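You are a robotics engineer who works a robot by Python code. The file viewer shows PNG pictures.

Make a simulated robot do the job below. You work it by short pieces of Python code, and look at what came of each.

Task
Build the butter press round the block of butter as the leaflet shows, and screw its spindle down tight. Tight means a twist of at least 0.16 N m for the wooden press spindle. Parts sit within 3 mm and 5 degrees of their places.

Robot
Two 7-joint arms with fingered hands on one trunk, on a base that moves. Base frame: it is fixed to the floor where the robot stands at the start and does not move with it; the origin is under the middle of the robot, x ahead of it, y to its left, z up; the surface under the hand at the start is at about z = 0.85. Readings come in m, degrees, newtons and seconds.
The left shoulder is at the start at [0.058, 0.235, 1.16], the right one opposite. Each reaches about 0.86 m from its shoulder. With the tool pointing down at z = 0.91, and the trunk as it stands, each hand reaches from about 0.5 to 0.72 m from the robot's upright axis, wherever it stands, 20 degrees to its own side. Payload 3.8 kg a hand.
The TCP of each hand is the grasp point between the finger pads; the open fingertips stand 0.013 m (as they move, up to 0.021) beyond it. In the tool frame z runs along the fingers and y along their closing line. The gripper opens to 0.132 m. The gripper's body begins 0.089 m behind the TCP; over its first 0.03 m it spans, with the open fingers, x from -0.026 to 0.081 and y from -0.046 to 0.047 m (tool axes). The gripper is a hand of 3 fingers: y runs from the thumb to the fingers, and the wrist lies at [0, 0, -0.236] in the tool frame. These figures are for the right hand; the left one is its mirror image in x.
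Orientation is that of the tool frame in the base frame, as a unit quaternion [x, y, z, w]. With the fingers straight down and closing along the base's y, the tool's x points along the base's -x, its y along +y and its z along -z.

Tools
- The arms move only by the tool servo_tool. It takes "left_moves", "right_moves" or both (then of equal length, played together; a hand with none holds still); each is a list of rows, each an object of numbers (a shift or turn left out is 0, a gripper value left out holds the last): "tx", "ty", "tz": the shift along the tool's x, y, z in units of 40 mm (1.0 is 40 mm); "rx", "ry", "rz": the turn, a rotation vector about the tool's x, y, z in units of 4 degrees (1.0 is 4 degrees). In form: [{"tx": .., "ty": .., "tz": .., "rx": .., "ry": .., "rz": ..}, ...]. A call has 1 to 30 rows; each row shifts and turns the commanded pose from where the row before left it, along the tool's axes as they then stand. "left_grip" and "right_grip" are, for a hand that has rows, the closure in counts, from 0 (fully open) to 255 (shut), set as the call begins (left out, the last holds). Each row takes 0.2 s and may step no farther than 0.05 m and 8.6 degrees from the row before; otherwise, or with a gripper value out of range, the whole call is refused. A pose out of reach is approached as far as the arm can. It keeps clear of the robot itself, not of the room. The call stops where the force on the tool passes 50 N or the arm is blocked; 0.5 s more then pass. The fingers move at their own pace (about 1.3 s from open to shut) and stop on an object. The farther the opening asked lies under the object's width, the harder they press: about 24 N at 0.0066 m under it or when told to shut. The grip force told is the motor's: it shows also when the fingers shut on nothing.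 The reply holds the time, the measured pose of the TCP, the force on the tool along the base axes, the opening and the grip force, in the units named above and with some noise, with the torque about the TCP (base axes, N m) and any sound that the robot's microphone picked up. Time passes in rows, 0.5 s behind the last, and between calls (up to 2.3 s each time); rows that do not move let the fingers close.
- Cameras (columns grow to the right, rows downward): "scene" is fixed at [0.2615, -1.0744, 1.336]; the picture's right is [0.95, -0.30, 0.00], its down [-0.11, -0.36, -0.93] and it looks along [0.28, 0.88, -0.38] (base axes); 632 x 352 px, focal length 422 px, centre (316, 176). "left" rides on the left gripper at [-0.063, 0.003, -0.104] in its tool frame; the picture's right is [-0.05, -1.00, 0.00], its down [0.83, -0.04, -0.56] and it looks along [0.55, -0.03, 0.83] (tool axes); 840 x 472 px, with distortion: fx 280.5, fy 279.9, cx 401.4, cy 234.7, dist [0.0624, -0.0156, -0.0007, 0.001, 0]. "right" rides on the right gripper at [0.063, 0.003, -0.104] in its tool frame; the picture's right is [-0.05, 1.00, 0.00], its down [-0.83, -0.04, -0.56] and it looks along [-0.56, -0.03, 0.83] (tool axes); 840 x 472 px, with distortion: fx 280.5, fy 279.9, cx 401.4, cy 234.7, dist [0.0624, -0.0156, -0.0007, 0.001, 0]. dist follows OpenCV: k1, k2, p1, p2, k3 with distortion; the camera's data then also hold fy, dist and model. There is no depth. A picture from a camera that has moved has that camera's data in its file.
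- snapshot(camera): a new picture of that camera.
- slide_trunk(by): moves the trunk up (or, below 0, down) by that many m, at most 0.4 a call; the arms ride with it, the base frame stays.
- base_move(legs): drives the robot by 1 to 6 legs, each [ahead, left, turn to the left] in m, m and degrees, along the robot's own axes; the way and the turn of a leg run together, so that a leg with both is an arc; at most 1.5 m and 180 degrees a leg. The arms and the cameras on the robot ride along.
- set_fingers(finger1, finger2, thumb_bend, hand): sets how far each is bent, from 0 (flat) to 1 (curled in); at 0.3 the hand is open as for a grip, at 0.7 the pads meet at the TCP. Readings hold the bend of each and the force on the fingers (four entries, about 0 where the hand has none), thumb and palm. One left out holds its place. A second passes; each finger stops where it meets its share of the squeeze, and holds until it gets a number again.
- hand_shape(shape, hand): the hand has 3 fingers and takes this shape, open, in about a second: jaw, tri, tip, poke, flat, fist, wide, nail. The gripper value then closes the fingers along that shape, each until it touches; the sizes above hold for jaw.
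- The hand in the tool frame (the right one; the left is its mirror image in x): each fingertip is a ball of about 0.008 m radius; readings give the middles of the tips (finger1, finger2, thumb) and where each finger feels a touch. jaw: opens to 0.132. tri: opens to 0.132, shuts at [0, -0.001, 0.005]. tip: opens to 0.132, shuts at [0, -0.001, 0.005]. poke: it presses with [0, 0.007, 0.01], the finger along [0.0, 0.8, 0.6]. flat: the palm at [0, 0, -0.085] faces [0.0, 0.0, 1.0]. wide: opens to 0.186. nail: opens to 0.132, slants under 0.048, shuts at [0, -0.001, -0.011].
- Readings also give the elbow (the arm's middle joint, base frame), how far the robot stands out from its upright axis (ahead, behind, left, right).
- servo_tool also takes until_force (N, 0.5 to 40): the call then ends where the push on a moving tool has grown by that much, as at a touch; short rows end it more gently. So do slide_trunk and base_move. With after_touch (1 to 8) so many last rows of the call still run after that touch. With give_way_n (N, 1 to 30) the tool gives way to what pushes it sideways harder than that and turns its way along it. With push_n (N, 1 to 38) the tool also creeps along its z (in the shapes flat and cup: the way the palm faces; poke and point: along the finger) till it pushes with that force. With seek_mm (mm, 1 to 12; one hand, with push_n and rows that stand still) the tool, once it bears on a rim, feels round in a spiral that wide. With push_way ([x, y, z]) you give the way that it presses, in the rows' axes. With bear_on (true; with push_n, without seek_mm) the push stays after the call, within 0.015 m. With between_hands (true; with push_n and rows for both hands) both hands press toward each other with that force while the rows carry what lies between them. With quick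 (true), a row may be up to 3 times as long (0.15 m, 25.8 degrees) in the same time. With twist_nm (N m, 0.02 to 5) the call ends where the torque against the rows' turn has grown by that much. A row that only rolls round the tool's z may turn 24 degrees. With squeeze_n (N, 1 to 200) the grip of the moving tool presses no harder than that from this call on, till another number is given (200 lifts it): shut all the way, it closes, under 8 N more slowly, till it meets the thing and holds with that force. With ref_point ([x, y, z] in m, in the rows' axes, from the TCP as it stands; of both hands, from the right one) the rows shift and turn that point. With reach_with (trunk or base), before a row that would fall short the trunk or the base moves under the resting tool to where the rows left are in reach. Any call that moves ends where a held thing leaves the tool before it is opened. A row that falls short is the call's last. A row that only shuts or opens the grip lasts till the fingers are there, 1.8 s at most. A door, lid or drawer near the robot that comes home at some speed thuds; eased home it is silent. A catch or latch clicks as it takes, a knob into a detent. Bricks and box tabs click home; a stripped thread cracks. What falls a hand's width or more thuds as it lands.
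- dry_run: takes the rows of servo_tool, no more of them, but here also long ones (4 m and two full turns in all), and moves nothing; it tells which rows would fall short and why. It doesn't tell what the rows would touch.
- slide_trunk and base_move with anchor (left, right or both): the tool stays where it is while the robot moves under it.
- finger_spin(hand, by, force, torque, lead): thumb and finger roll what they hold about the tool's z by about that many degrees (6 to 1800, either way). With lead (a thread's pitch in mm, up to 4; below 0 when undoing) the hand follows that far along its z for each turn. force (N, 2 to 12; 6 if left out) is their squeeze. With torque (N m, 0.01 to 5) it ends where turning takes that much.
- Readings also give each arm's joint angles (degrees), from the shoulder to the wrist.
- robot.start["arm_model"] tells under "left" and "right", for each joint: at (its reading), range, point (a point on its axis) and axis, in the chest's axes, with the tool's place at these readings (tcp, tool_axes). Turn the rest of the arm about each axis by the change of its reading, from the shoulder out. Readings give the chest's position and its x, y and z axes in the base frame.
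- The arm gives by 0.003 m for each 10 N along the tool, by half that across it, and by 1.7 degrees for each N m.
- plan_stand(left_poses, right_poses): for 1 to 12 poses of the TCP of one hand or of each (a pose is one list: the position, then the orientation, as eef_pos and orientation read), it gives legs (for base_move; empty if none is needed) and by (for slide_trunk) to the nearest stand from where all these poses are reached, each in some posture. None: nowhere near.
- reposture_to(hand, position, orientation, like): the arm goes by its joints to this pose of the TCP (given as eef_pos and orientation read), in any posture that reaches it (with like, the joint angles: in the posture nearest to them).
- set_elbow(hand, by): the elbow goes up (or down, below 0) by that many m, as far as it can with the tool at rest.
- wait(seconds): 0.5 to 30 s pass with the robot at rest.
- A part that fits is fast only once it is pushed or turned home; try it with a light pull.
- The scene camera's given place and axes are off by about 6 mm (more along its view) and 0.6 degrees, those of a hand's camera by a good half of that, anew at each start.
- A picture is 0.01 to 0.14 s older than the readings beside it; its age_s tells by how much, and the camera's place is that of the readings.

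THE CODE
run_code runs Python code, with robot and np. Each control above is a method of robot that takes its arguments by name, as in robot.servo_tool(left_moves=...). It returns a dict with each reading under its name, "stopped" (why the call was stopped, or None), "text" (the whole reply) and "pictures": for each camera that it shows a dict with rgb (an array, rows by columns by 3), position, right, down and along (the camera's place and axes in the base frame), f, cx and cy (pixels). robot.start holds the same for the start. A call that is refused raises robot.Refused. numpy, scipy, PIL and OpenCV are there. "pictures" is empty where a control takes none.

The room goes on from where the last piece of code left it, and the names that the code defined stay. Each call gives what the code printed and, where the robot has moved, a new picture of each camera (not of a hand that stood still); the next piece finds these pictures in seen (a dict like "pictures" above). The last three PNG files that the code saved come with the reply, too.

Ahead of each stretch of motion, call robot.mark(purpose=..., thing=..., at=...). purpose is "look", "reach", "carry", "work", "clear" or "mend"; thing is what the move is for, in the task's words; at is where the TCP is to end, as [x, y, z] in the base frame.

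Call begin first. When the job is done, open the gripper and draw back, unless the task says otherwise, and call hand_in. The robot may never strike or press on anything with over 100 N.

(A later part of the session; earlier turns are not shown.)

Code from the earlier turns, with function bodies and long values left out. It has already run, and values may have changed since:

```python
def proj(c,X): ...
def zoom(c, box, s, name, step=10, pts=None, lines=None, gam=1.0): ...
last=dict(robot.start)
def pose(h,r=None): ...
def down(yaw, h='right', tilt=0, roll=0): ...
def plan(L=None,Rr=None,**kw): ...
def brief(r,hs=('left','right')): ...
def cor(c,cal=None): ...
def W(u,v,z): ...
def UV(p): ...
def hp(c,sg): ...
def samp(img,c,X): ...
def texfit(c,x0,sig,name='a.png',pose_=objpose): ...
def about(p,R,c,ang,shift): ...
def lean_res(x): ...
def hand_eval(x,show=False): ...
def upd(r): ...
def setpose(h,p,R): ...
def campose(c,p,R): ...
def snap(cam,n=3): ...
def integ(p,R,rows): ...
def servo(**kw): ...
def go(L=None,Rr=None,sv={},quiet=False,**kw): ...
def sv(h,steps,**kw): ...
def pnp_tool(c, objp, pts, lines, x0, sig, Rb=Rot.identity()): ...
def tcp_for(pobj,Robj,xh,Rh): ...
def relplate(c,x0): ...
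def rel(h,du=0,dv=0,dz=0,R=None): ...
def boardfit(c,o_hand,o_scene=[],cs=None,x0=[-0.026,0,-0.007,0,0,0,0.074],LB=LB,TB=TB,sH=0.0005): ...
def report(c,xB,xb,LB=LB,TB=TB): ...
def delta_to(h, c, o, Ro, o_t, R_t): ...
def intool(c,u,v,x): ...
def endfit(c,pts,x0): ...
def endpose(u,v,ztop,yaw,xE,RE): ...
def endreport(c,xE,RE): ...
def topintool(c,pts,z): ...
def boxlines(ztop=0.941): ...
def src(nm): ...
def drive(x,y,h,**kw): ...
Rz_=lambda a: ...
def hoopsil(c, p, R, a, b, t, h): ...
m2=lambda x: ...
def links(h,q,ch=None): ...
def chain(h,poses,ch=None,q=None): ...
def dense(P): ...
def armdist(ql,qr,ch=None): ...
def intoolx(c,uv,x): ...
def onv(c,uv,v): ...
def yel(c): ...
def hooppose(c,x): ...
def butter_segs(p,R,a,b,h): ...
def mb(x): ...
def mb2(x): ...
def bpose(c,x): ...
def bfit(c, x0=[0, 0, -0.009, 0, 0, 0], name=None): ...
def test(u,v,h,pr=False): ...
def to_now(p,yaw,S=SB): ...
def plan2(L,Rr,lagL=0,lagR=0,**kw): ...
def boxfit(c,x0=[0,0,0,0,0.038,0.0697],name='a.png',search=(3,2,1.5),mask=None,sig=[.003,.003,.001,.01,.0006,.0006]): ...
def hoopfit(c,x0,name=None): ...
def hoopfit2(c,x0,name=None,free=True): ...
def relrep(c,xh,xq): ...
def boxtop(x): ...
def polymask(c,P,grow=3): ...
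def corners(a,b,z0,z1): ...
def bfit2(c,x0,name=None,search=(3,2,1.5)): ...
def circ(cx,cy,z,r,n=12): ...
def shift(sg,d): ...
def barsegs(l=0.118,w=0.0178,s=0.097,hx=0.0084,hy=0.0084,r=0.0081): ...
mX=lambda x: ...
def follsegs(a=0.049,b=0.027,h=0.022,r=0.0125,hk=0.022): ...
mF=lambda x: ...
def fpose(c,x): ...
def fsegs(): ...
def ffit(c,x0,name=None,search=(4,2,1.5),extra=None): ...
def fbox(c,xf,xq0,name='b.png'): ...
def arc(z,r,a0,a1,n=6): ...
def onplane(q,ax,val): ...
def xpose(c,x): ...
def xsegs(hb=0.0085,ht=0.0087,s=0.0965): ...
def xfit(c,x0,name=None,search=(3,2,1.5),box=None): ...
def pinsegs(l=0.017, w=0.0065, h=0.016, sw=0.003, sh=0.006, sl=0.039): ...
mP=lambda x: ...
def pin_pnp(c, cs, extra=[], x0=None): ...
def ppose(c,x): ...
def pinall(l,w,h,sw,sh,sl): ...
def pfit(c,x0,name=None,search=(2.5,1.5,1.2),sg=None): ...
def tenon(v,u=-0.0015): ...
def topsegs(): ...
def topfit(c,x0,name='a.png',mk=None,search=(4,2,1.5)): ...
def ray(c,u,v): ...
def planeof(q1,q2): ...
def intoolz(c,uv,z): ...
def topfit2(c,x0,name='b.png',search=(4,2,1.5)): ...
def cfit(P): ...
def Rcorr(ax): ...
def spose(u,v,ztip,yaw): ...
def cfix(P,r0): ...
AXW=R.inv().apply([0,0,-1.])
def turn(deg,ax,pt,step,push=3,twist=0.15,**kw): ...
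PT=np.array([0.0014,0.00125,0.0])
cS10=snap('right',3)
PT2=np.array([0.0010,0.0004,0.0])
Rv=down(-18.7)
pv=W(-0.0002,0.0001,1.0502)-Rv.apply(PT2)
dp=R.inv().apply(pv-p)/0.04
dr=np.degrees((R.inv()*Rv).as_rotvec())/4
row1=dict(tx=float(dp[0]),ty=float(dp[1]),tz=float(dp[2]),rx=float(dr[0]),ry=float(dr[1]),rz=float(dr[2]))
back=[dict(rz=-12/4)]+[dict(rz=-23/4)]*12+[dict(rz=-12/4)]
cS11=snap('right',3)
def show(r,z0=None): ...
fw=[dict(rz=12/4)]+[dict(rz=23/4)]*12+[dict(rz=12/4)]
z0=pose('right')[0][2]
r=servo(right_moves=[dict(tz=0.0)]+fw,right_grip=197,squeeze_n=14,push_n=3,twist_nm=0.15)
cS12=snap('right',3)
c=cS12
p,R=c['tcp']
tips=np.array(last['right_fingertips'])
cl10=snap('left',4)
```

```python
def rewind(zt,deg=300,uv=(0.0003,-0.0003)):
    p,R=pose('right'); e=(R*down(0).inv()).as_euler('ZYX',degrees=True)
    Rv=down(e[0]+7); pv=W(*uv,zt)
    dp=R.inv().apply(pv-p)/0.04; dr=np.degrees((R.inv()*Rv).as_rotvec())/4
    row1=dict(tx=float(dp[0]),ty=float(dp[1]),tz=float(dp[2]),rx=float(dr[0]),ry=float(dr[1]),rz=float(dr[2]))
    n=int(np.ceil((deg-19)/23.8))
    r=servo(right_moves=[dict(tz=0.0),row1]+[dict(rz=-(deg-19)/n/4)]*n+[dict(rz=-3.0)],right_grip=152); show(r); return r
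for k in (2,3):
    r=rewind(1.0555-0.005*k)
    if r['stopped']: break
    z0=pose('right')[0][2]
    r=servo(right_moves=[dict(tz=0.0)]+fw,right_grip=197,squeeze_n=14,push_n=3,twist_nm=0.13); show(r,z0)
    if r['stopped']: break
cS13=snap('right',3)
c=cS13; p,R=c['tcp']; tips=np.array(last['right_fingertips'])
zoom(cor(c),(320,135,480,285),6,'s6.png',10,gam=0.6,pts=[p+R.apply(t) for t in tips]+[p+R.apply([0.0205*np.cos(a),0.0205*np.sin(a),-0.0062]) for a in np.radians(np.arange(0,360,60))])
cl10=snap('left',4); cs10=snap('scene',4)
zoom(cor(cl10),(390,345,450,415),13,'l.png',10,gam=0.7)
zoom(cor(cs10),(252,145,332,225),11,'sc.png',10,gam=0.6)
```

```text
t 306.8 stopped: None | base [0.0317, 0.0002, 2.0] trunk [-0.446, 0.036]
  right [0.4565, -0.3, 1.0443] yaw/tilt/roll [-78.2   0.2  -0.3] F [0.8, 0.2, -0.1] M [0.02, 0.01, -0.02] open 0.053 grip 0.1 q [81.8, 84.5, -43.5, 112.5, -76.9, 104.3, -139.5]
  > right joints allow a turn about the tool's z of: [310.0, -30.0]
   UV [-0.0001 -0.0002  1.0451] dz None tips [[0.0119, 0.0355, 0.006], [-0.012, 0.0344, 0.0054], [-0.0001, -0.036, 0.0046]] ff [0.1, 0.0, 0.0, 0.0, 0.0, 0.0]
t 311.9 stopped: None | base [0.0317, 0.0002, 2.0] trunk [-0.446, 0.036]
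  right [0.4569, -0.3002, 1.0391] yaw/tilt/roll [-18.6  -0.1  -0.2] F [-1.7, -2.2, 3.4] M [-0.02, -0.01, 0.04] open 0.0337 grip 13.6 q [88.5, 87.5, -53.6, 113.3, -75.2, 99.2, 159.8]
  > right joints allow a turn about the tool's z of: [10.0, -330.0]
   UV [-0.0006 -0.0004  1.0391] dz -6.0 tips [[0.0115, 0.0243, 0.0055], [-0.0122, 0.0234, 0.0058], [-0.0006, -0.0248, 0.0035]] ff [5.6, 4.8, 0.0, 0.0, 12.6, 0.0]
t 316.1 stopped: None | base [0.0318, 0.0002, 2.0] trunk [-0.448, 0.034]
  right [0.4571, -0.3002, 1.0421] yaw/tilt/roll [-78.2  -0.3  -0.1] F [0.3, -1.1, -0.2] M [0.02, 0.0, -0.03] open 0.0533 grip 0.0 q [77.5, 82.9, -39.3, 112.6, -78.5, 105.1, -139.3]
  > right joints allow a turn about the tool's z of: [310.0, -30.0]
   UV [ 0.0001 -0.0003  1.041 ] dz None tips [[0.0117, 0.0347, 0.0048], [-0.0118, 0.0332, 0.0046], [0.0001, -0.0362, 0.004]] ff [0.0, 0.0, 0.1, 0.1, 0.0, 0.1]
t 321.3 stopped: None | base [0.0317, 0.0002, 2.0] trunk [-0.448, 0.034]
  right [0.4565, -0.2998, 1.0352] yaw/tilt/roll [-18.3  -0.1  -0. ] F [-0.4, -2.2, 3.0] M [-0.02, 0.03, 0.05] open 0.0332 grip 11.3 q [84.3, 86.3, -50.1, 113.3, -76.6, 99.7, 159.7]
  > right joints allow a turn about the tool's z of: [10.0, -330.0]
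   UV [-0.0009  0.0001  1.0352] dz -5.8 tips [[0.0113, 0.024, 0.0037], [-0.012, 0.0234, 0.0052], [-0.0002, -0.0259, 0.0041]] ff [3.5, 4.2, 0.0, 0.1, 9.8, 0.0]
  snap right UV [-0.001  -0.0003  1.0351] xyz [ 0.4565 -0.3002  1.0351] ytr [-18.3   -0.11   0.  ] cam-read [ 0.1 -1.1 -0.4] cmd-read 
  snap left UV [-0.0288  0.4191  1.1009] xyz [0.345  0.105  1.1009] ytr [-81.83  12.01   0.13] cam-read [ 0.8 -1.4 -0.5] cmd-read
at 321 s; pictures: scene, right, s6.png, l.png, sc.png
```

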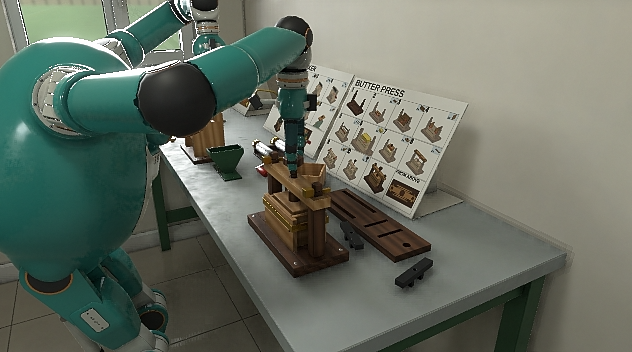

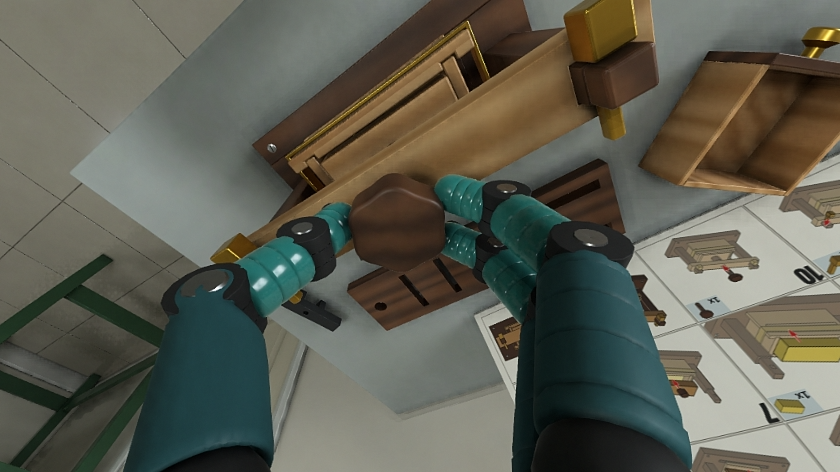

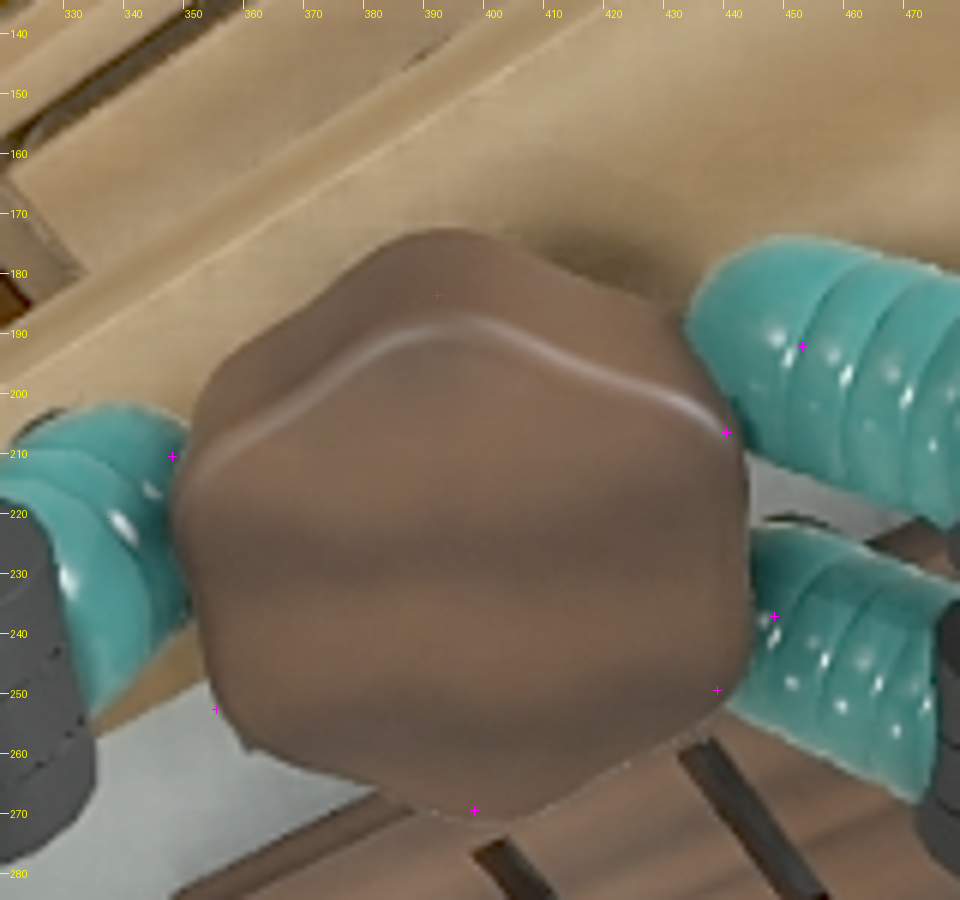

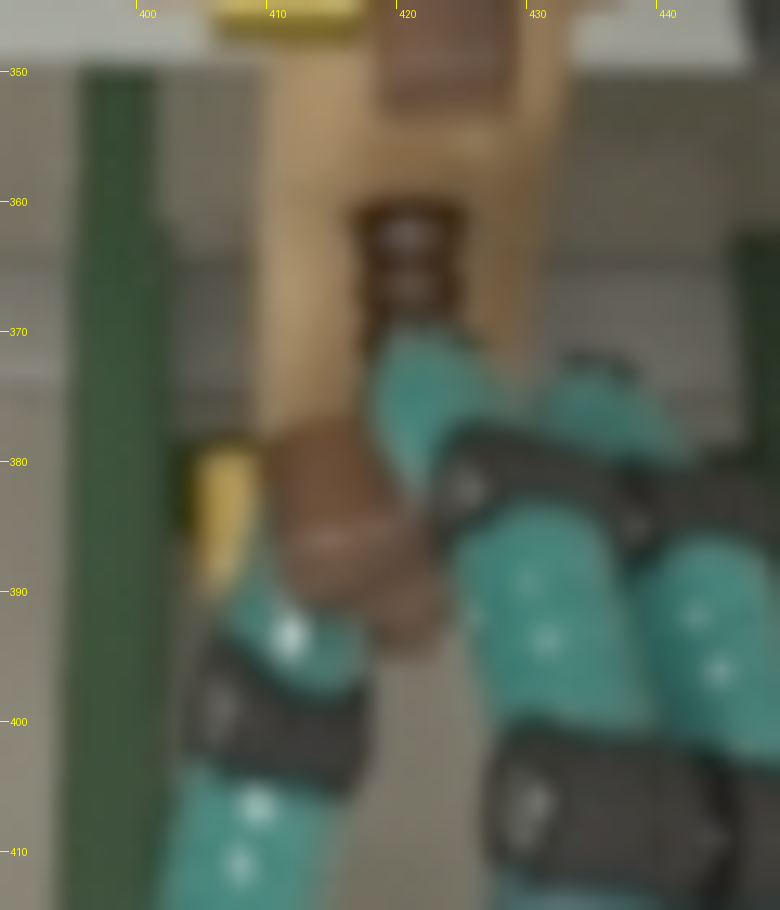

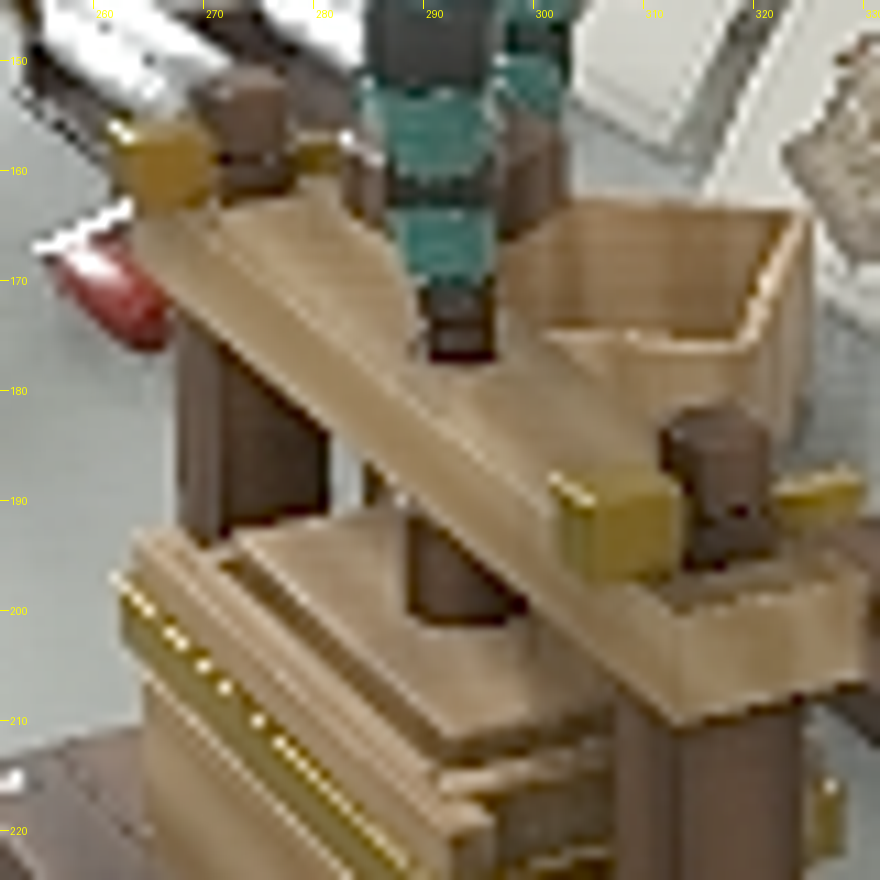

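```python
r=rewind(1.0355)
z0=pose('right')[0][2]
rows=[dict(tz=0.0),dict(rz=3.0)]+[dict(rz=5.0)]*7+[dict(rz=3.5),dict(rz=2.5)]+[dict(rz=124/18/4)]*18
print(sum(x.get('rz',0) for x in rows)*4,len(rows))
r=servo(right_moves=rows,right_grip=201,squeeze_n=18,push_n=3,twist_nm=0.08); show(r,z0)
cS14=snap('right',3)
c=cS14; p,R=c['tcp']; tips=np.array(last['right_fingertips'])
zoom(cor(c),(320,135,480,285),6,'s6.png',10,gam=0.6,pts=[p+R.apply(t) for t in tips]+[p+R.apply([0.0205*np.cos(a),0.0205*np.sin(a),-0.0062]) for a in np.radians(np.arange(0,360,60))])
cl10=snap('left',4); cs10=snap('scene',4)
zoom(cor(cl10),(390,315,450,395),11,'l.png',10,gam=0.7)
zoom(cor(cs10),(252,145,332,225),11,'sc.png',10,gam=0.6)
```

```text
t 325.6 stopped: None | base [0.0318, 0.0002, 2.0] trunk [-0.448, 0.034]
  right [0.4583, -0.2996, 1.0348] yaw/tilt/roll [-78.4  -0.2   0. ] F [-0.4, 0.4, 0.0] M [-0.01, -0.01, -0.01] open 0.0529 grip 0.1 q [78.5, 83.5, -41.7, 112.8, -78.6, 103.6, -139.4]
  > right joints allow a turn about the tool's z of: [310.0, -30.0]
   UV [ 0.0005 -0.0002  1.0353] dz None tips [[0.0118, 0.0349, 0.0051], [-0.0114, 0.034, 0.0051], [-0.0004, -0.0356, 0.0041]] ff [0.0, 0.0, 0.0, 0.0, 0.0, 0.0]
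300.0 29
t 331.0 stopped: stopped in row 20 (right hand): the torque grew by the amount asked; the commanded pose is now the measured one | base [0.0317, 0.0002, 2.0] trunk [-0.45, 0.032]
  right [0.4582, -0.2993, 1.0311] yaw/tilt/roll [58.2  0.1  0.2] F [0.6, -1.0, 0.3] M [0.04, 0.06, -0.11] open 0.0337 grip 18.0 q [82.7, 85.8, -48.4, 113.2, -77.2, 99.9, 83.3]
  > right joints allow a turn about the tool's z of: [90.0, -250.0]
  > stopped in row 20 (right hand): the torque grew by the amount asked; the commanded pose is now the measured one
   UV [0.0009 0.0002 1.0311] dz -4.2 tips [[0.0119, 0.022, 0.0044], [-0.0121, 0.0232, 0.005], [0.0003, -0.0248, 0.0034]] ff [8.2, 7.9, 0.0, 0.0, 14.7, 0.1]
  snap right UV [ 0.0008 -0.      1.0309] xyz [ 0.4581 -0.2996  1.0309] ytr [58.17  0.12  0.23] cam-read [-0.2 -0.8 -0.6] cmd-read 
  snap left UV [-0.0286  0.4193  1.101 ] xyz [0.3451 0.1053 1.101 ] ytr [-81.83  12.02   0.13] cam-read [ 0.8 -1.3 -0.5] cmd-read
at 331 s; pictures: scene, right, s6.png, l.png, sc.png
```

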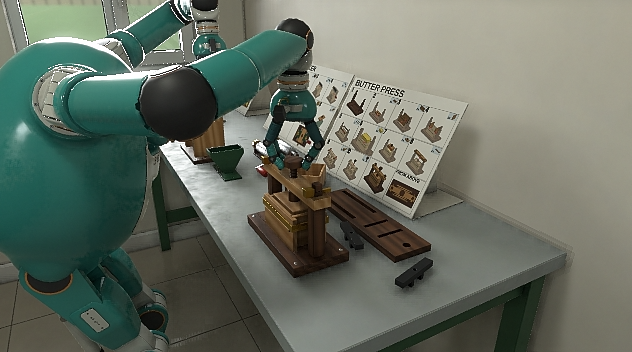

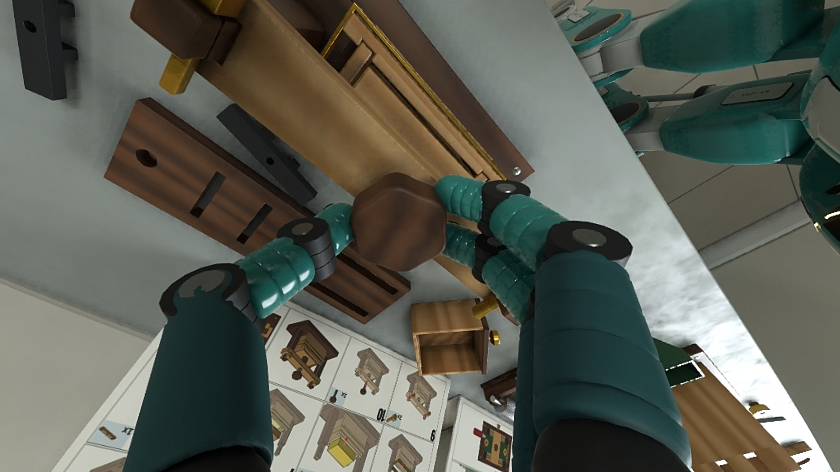

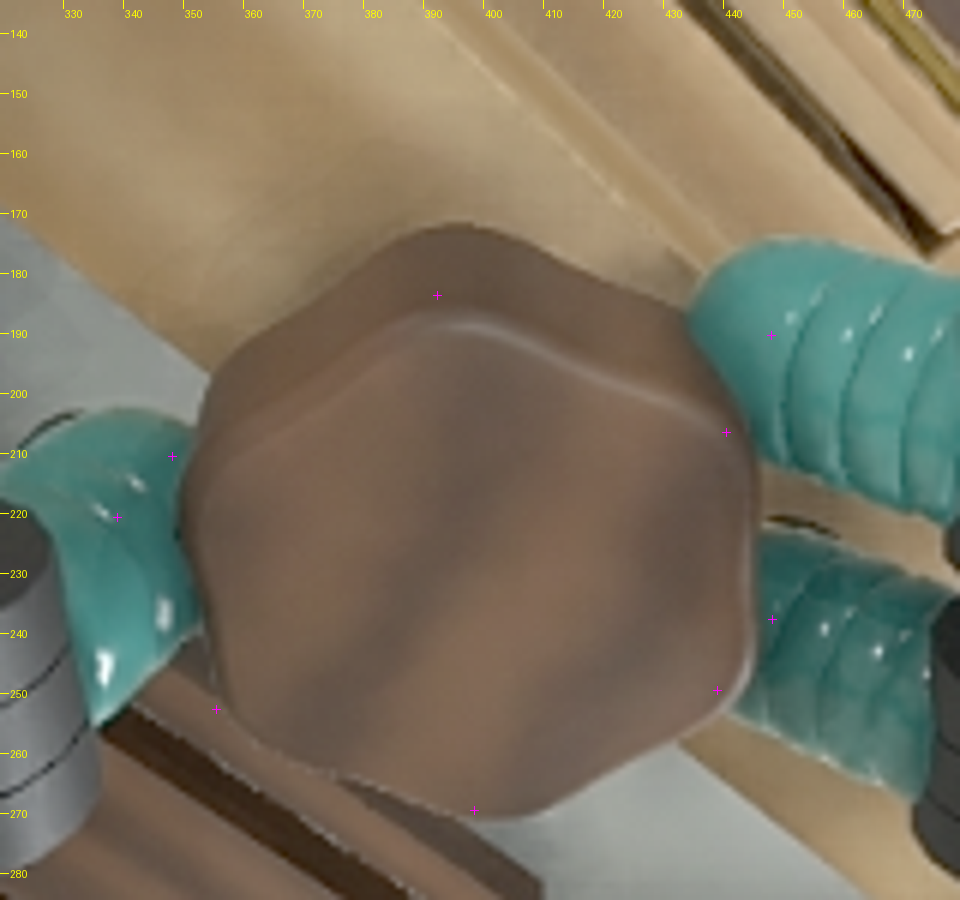

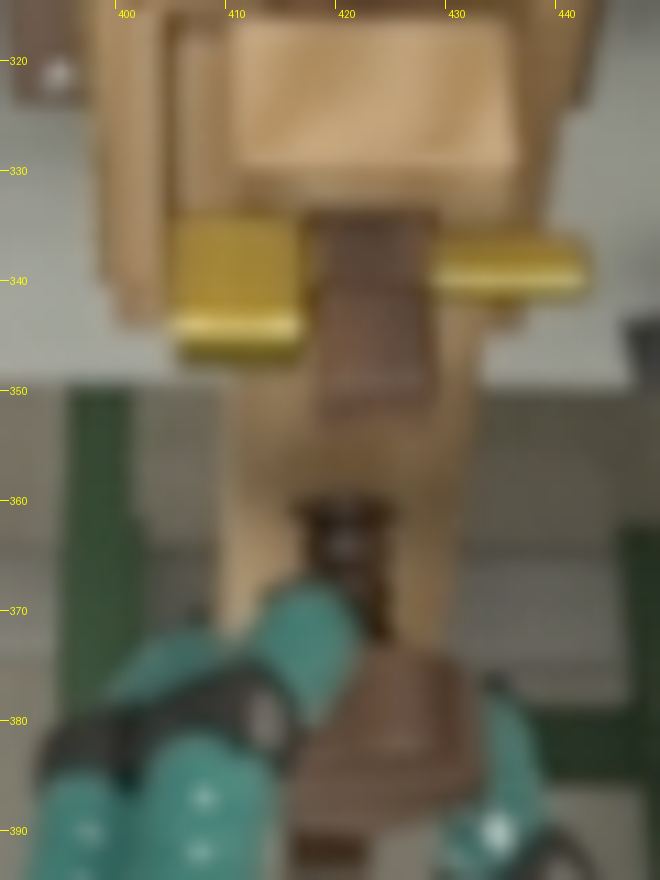

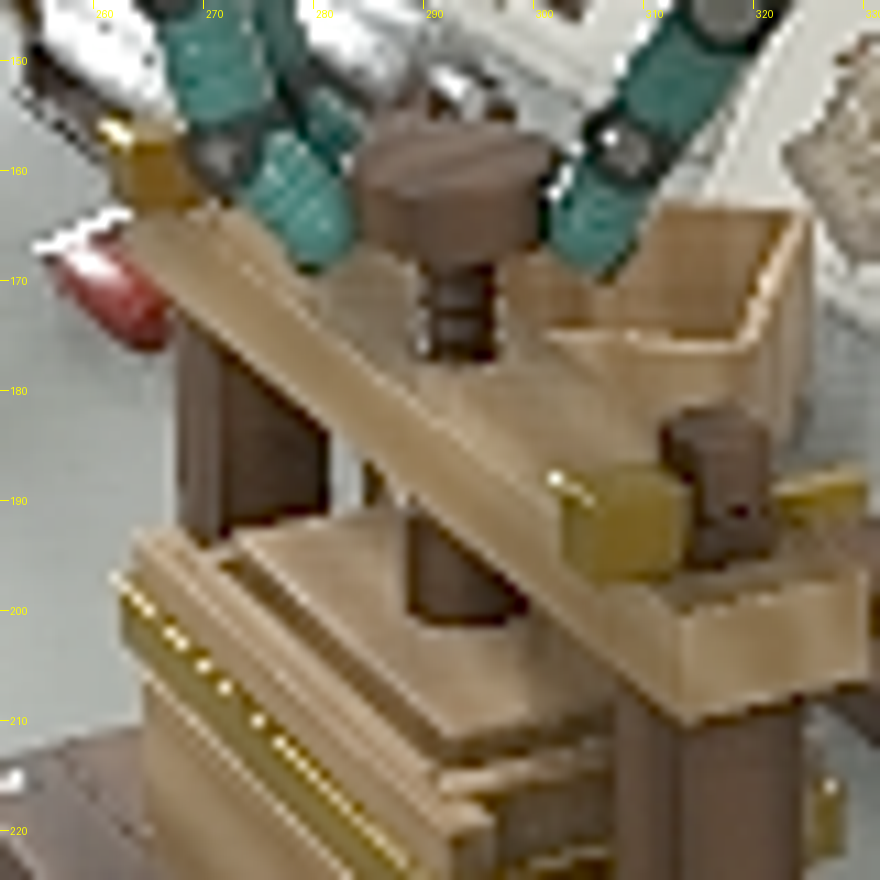

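```python
def Mz(r): return r['right_moment'][2]
log=[]
for i in range(6):
    r=servo(right_moves=[dict(rz=1.0/4)]*3+[dict(tz=0.0)],twist_nm=0.4)
    p,R=pose('right'); e=(R*down(0).inv()).as_euler('ZYX',degrees=True)
    print(i,'yaw',round(e[0],1),'M',r['right_moment'],'F',r['right_ft_force'],'z',p[2].round(4),r['stopped'],[l for l in r['text'].split('\n') if 'sound' in l.lower() or 'hear' in l.lower()],r['right_finger forces'])
    if Mz(r)>=0.17 or r['stopped']: break
cS15=snap('right',3)
c=cS15; p,R=c['tcp']; tips=np.array(last['right_fingertips'])
zoom(cor(c),(320,135,480,285),6,'s6.png',10,gam=0.6,pts=[p+R.apply(t) for t in tips]+[p+R.apply([0.0205*np.cos(a),0.0205*np.sin(a),-0.0062]) for a in np.radians(np.arange(0,360,60))])
```

```text
0 yaw 55.3 M [0.05, 0.06, 0.14] F [0.2, 0.1, 0.3] z 1.031 None [] [9.1, 7.2, 0.0, 0.1, 15.2, 0.1]
1 yaw 52.4 M [0.05, 0.1, 0.17] F [-0.7, -0.7, 0.5] z 1.031 None [] [9.6, 6.7, 0.1, 0.1, 15.5, 0.0]
  snap right UV [ 0.0005 -0.0001  1.0312] xyz [ 0.4579 -0.2997  1.0312] ytr [52.47  0.16  0.32] cam-read [-0.9 -1.   0.8] cmd-read [-0.  -0.  -0.1]
at 333 s; pictures: scene, right, s6.png
```

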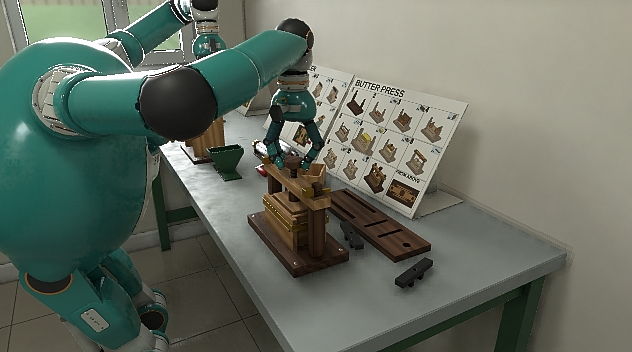

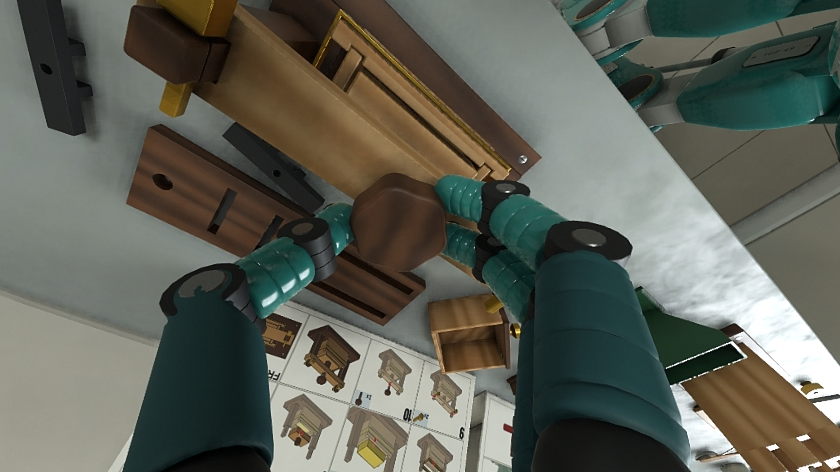

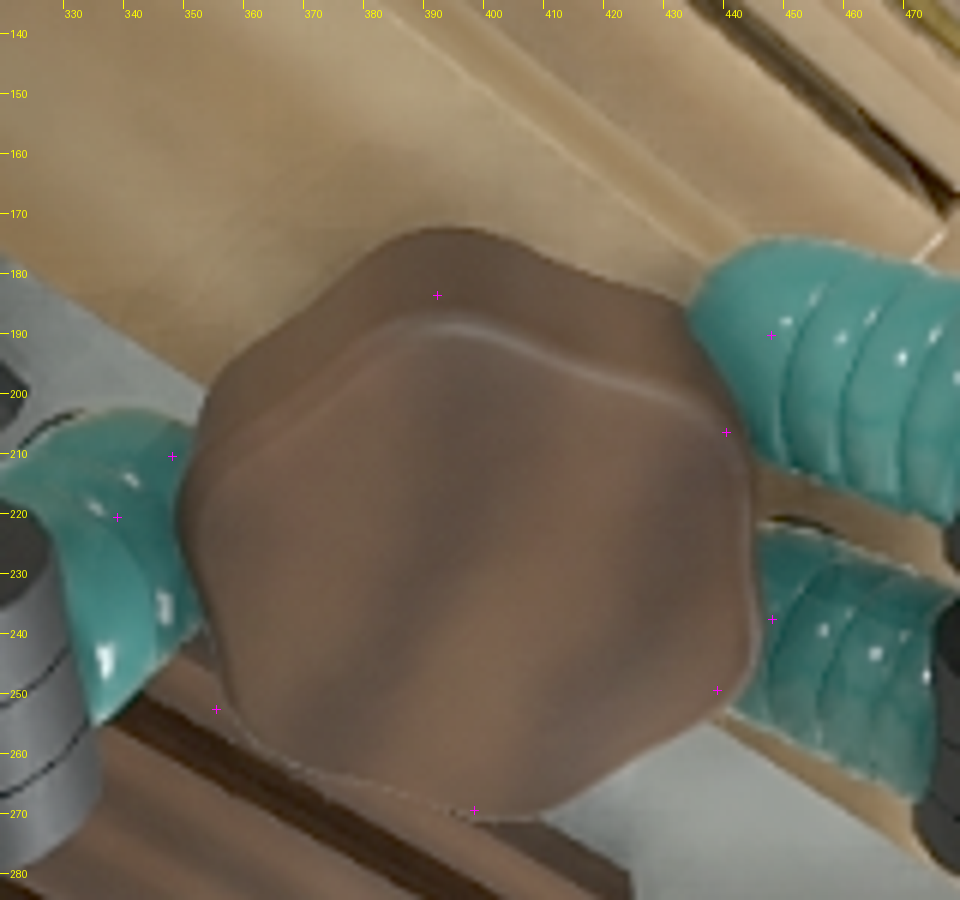

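```python
for i in range(4):
    r=servo(right_moves=[dict(rz=1.0/4)]*3+[dict(tz=0.0)],twist_nm=0.25)
    p,R=pose('right'); e=(R*down(0).inv()).as_euler('ZYX',degrees=True)
    print(i,'yaw',round(e[0],1),'M',r['right_moment'],'F',r['right_ft_force'],'z',p[2].round(4),r['stopped'],[l for l in r['text'].split('\n') if 'sound' in l.lower() or 'hear' in l.lower()],r['right_finger forces'])
    if Mz(r)>=0.225 or r['stopped']: break
cS16=snap('right',3)
c=cS16; p,R=c['tcp']; tips=np.array(last['right_fingertips'])
zoom(cor(c),(320,135,480,285),6,'s6.png',10,gam=0.6,pts=[p+R.apply(t) for t in tips]+[p+R.apply([0.0205*np.cos(a),0.0205*np.sin(a),-0.0062]) for a in np.radians(np.arange(0,360,60))])
for i in range(3):
    s=robot.snapshot(camera='scene'); print({k:v for k,v in s.items() if 'moment' in k})
print(r['text'])
```

```text
0 yaw 49.5 M [0.01, 0.06, 0.24] F [-1.1, -2.5, -0.6] z 1.0311 None [] [10.0, 6.4, 0.0, 0.1, 15.4, 0.0]
  snap right UV [ 0.0005 -0.0001  1.0311] xyz [ 0.4579 -0.2997  1.0311] ytr [49.66  0.13  0.27] cam-read [-0.7 -0.9 -0.1] cmd-read [-0.  -0.  -0.1]
{}
{}
{}
time_s: 333.6
left_eef_pos: [0.3449, 0.1053, 1.101]
left_orientation: [0.751, -0.651, 0.08, 0.068]
left_ft_force: [0.2, 0.1, -0.7]
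left_moment: [0.0, 0.03, -0.01]
left_opening: 0.0751
left_grasp_force: 0.1
left_shape: jaw
left_bend: [0.47, 0.48, 0.48]
left_finger forces: [0.0, 0.0, 0.0, 0.0, 0.0, 0.0]
left_fingertips: [[-0.0114, 0.0455, 0.005], [0.0121, 0.0448, 0.0054], [-0.0001, -0.047, 0.0057]]
left_joint angles: [119.3, 72.3, -68.0, 129.6, -59.8, 81.1, 92.5]
left_elbow: [0.2839, 0.4458, 1.2994]
right_eef_pos: [0.4581, -0.2995, 1.0312]
right_orientation: [-0.42, 0.908, 0.002, 0.0]
right_ft_force: [-1.1, -2.5, -0.6]
right_moment: [0.01, 0.06, 0.24]
right_opening: 0.0336
right_grasp_force: 18.7
right_shape: tip
right_bend: [0.61, 0.61, 0.6]
right_finger forces: [10.0, 6.4, 0.0, 0.1, 15.4, 0.0]
right_fingertips: [[0.0119, 0.022, 0.0044], [-0.0121, 0.0232, 0.005], [0.0003, -0.0248, 0.0034]]
right_touch: [[0.009, 0.019, 0.0043], [-0.009, 0.0181, 0.0052], [0.0, -0.0183, 0.0039]]
right_joint angles: [82.8, 85.9, -48.6, 113.2, -77.1, 99.8, 91.8]
right_elbow: [0.2526, -0.5106, 1.2101]
right joints allow a turn about the tool's z of: [80.0, -260.0]
trunk travel left (down, up): [-0.45, 0.032]
robot x, y, heading: [0.0317, 0.0002, 2.0]
stands out: [0.477, 0.28, 0.501, 0.584]
chest position: [0.0363, -0.0004, 1.1548]
chest axes: [[0.9647, 0.03, -0.2617], [-0.0309, 0.9995, 0.0003], [0.2615, 0.0078, 0.9652]]
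at 334 s; pictures: scene, s6.png
```

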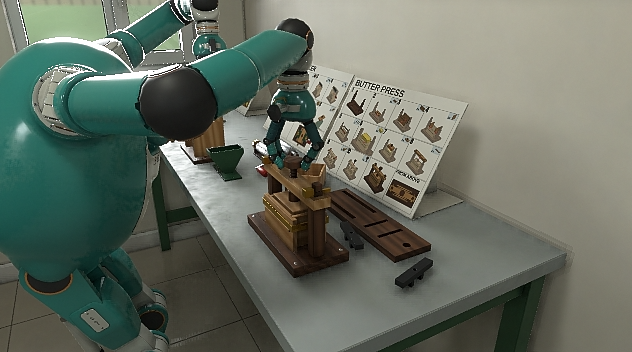

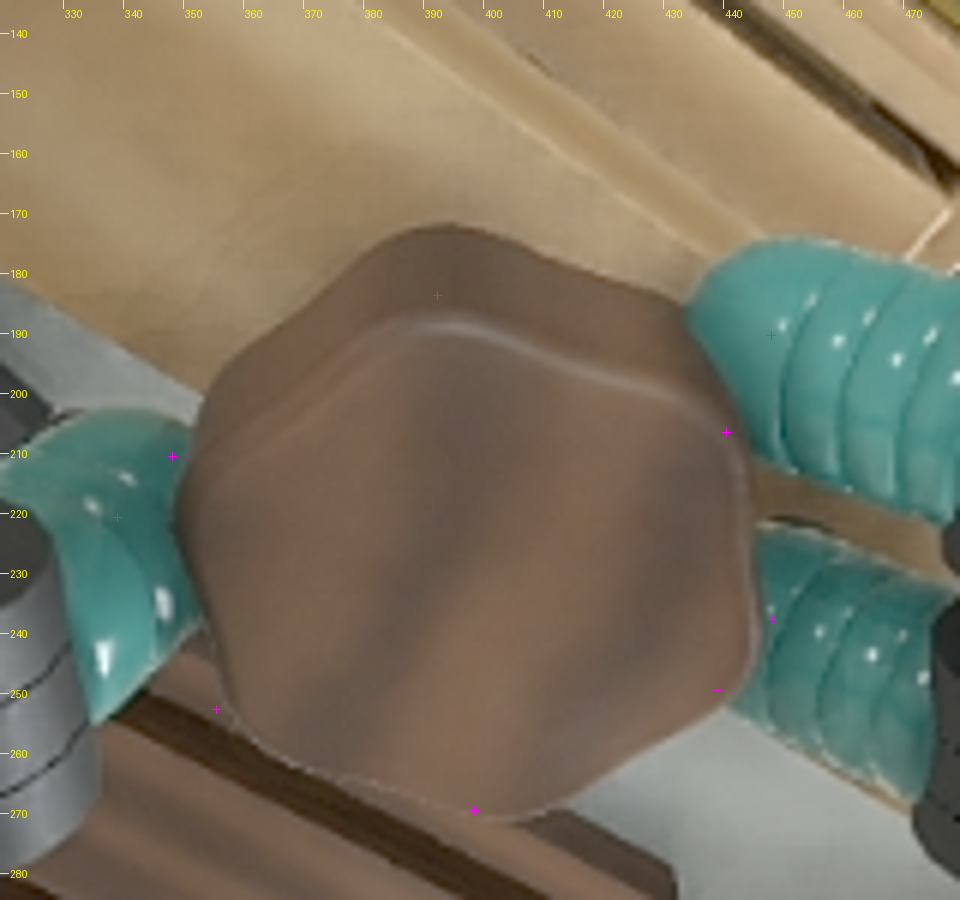

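```python
ms=[]
for i in range(3):
    r=upd(robot.wait(seconds=0.5)); ms.append(r['right_moment'])
print(ms,np.mean(ms,0)); print([l for l in r['text'].split('\n') if not l.startswith('left')])
```

```text
[[0.01, 0.03, 0.24], [0.02, 0.04, 0.18], [0.02, 0.04, 0.2]] [0.0167 0.0367 0.2067]
['time_s: 335.1', 'right_eef_pos: [0.458, -0.2994, 1.0312]', 'right_orientation: [-0.42, 0.908, 0.002, 0.0]', 'right_ft_force: [-1.3, -3.7, 0.3]', 'right_mean force: [-1.04, -2.85, -0.62]', 'right_moment: [0.02, 0.04, 0.2]', 'right_opening: 0.0336', 'right_grasp_force: 18.3', 'right_shape: tip', 'right_bend: [0.61, 0.61, 0.6]', 'right_finger forces: [9.9, 6.3, 0.1, 0.0, 15.5, 0.0]', 'right_fingertips: [[0.0119, 0.022, 0.0044], [-0.0121, 0.0232, 0.005], [0.0003, -0.0248, 0.0034]]', 'right_touch: [[0.0093, 0.0177, 0.0055], [-0.0095, 0.0176, 0.0049], [0.0002, -0.0193, 0.0041]]', 'right_joint angles: [82.8, 85.9, -48.6, 113.2, -77.1, 99.8, 91.8]', 'right_elbow: [0.2549, -0.5107, 1.2079]', 'trunk travel left (down, up): [-0.45, 0.032]', 'robot x, y, heading: [0.0317, 0.0002, 2.0]', 'stands out: [0.477, 0.28, 0.501, 0.584]', 'chest position: [0.0362, -0.0004, 1.1548]', 'chest axes: [[0.9648, 0.03, -0.2614], [-0.031, 0.9995, 0.0004], [0.2613, 0.0078, 0.9652]]']
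at 335 s; pictures: scene
```

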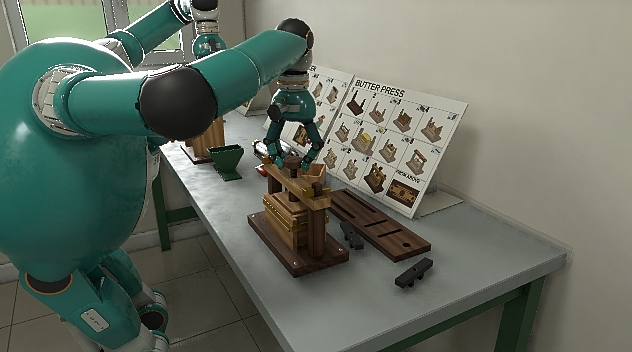

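```python
r=servo(right_moves=[dict(rz=1.17/4)]*3+[dict(tz=0.0)],twist_nm=0.2)
ms=[r['right_moment']]; print(r['stopped'],[l for l in r['text'].split('\n') if not l.startswith(('left','right_','chest'))])
for i in range(2):
    r=upd(robot.wait(seconds=0.5)); ms.append(r['right_moment'])
print(ms,np.mean(ms,0)); brief(r,['right'])
cS17=snap('right',3)
c=cS17; p,R=c['tcp']; tips=np.array(last['right_fingertips'])
zoom(cor(c),(320,135,480,285),6,'s6.png',10,gam=0.6,pts=[p+R.apply(t) for t in tips]+[p+R.apply([0.0205*np.cos(a),0.0205*np.sin(a),-0.0062]) for a in np.radians(np.arange(0,360,60))])
```

```text
None ['time_s: 336.0', "right joints allow a turn about the tool's z of: [70.0, -270.0]", 'trunk travel left (down, up): [-0.45, 0.032]', 'robot x, y, heading: [0.0317, 0.0002, 2.0]', 'stands out: [0.474, 0.28, 0.501, 0.584]']
[[0.03, 0.05, 0.24], [0.02, 0.05, 0.24], [0.01, 0.06, 0.24]] [0.02   0.0533 0.24  ]
t 337.0 stopped: None | base [0.0317, 0.0002, 2.0] trunk [-0.45, 0.032]
  right [0.458, -0.2995, 1.0311] yaw/tilt/roll [45.9  0.1  0.3] F [-1.2, -3.1, 0.3] M [0.01, 0.06, 0.24] open 0.0336 grip 17.8 q [82.9, 85.9, -48.8, 113.3, -77.1, 99.8, 95.5]
  snap right UV [ 0.0005 -0.      1.0312] xyz [ 0.4579 -0.2996  1.0312] ytr [45.97  0.14  0.23] cam-read [-0.6 -0.7  0.4] cmd-read [-0.   0.1  0. ]
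at 337 s; pictures: scene, right, s6.png
```

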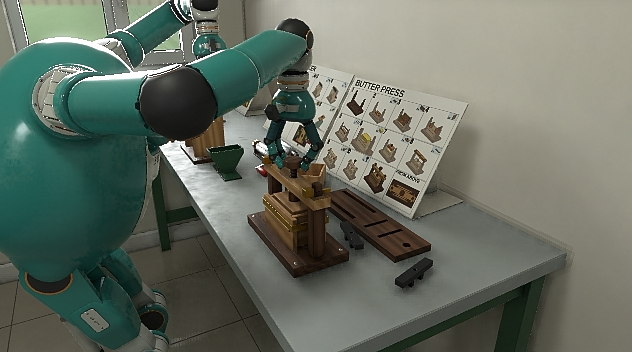

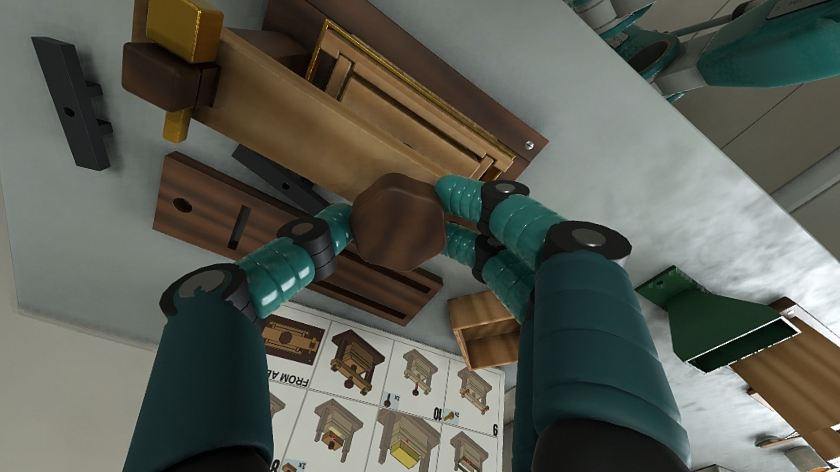

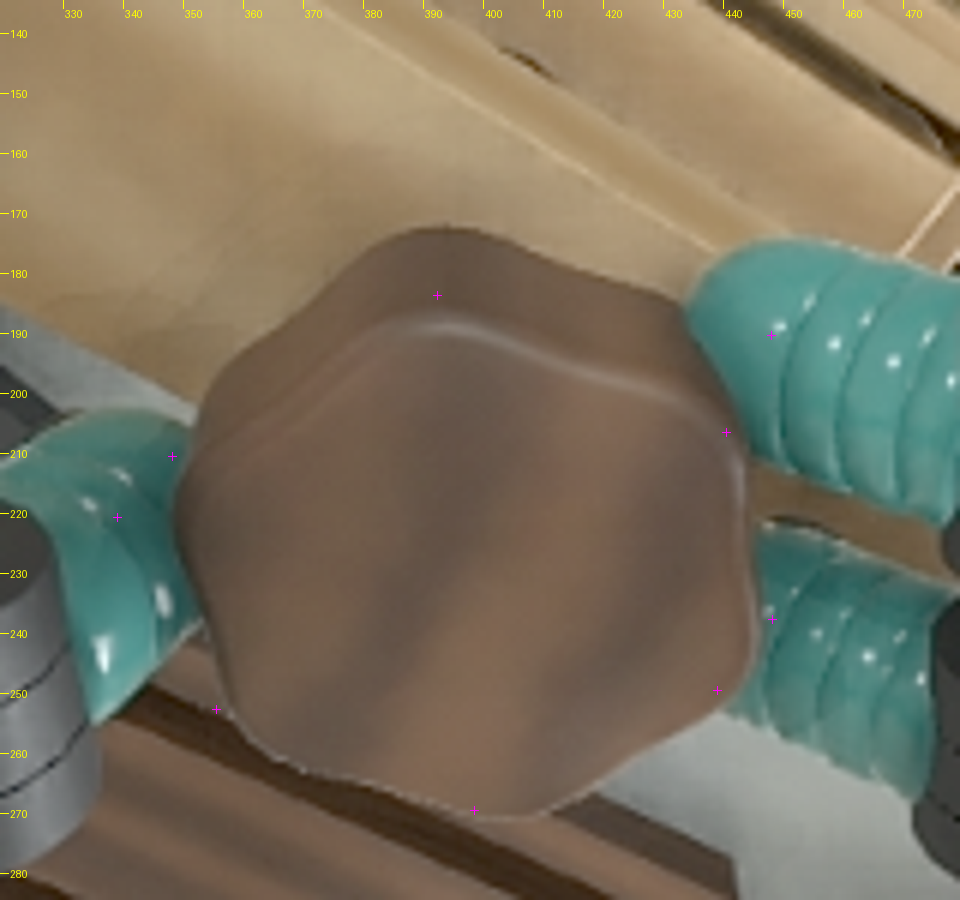

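```python
p,R=pose('right')
end=W(-0.03,-0.12,1.13)
wp=[(p+[0,0,0.045],R),(end,down(60,tilt=8))]
rows,d=plan(Rr=wp,vmax=0.02,blend=0.02)
t=robot.dry_run(right_moves=rows['right_moves'])['text']; print(len(rows['right_moves']),t)
if 'every row' in t:
    robot.mark(purpose='clear',thing='press spindle',at=list(map(float,end)))
    r=servo(right_moves=[dict(tz=0.0)]+rows['right_moves'],right_grip=120); brief(r,['right'])
    cF=snap('right',4); clF=snap('left',4); csF=snap('scene',4)
    q=proj(cor(cF),np.array([W(0,0,0.96)]))[0].astype(int)
    zoom(cor(cF),(max(q[0]-150,0),max(q[1]-160,0),q[0]+150,q[1]+140),3.2,'f1.png',20,gam=0.7)
    zoom(cor(clF),(370,240,480,410),5.5,'l.png',10,gam=0.7)
    zoom(cor(csF),(235,140,365,285),6.5,'sc.png',10,gam=0.6)
```

```text
11 every row is in reach
right fingertips at the last pose, as now bent (base frame): [[0.426, -0.422, 1.123], [0.438, -0.401, 1.127], [0.473, -0.436, 1.126]]
t 340.9 stopped: None | base [0.0318, 0.0002, 2.0] trunk [-0.45, 0.032]
  right [0.4506, -0.4242, 1.1319] yaw/tilt/roll [59.7  8.1 -0.3] F [0.2, 0.6, 0.5] M [-0.04, -0.02, 0.01] open 0.0686 grip 0.0 q [80.5, 102.6, -40.3, 96.8, -67.0, 103.7, 55.5]
  > right joints allow a turn about the tool's z of: [110.0, -230.0]
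  snap right UV [-0.0308 -0.1202  1.1313] xyz [ 0.4514 -0.4236  1.1313] ytr [59.73  8.02 -0.31] cam-read [ 1.8  1.7 -0.2] cmd-read [ 1.1  0.6 -1.3]
  snap left UV [-0.0286  0.4195  1.1004] xyz [0.345  0.1054 1.1004] ytr [-81.82  12.05   0.13] cam-read [ 0.  -0.8 -1.8] cmd-read
at 341 s; pictures: scene, right, f1.png, l.png, sc.png
```

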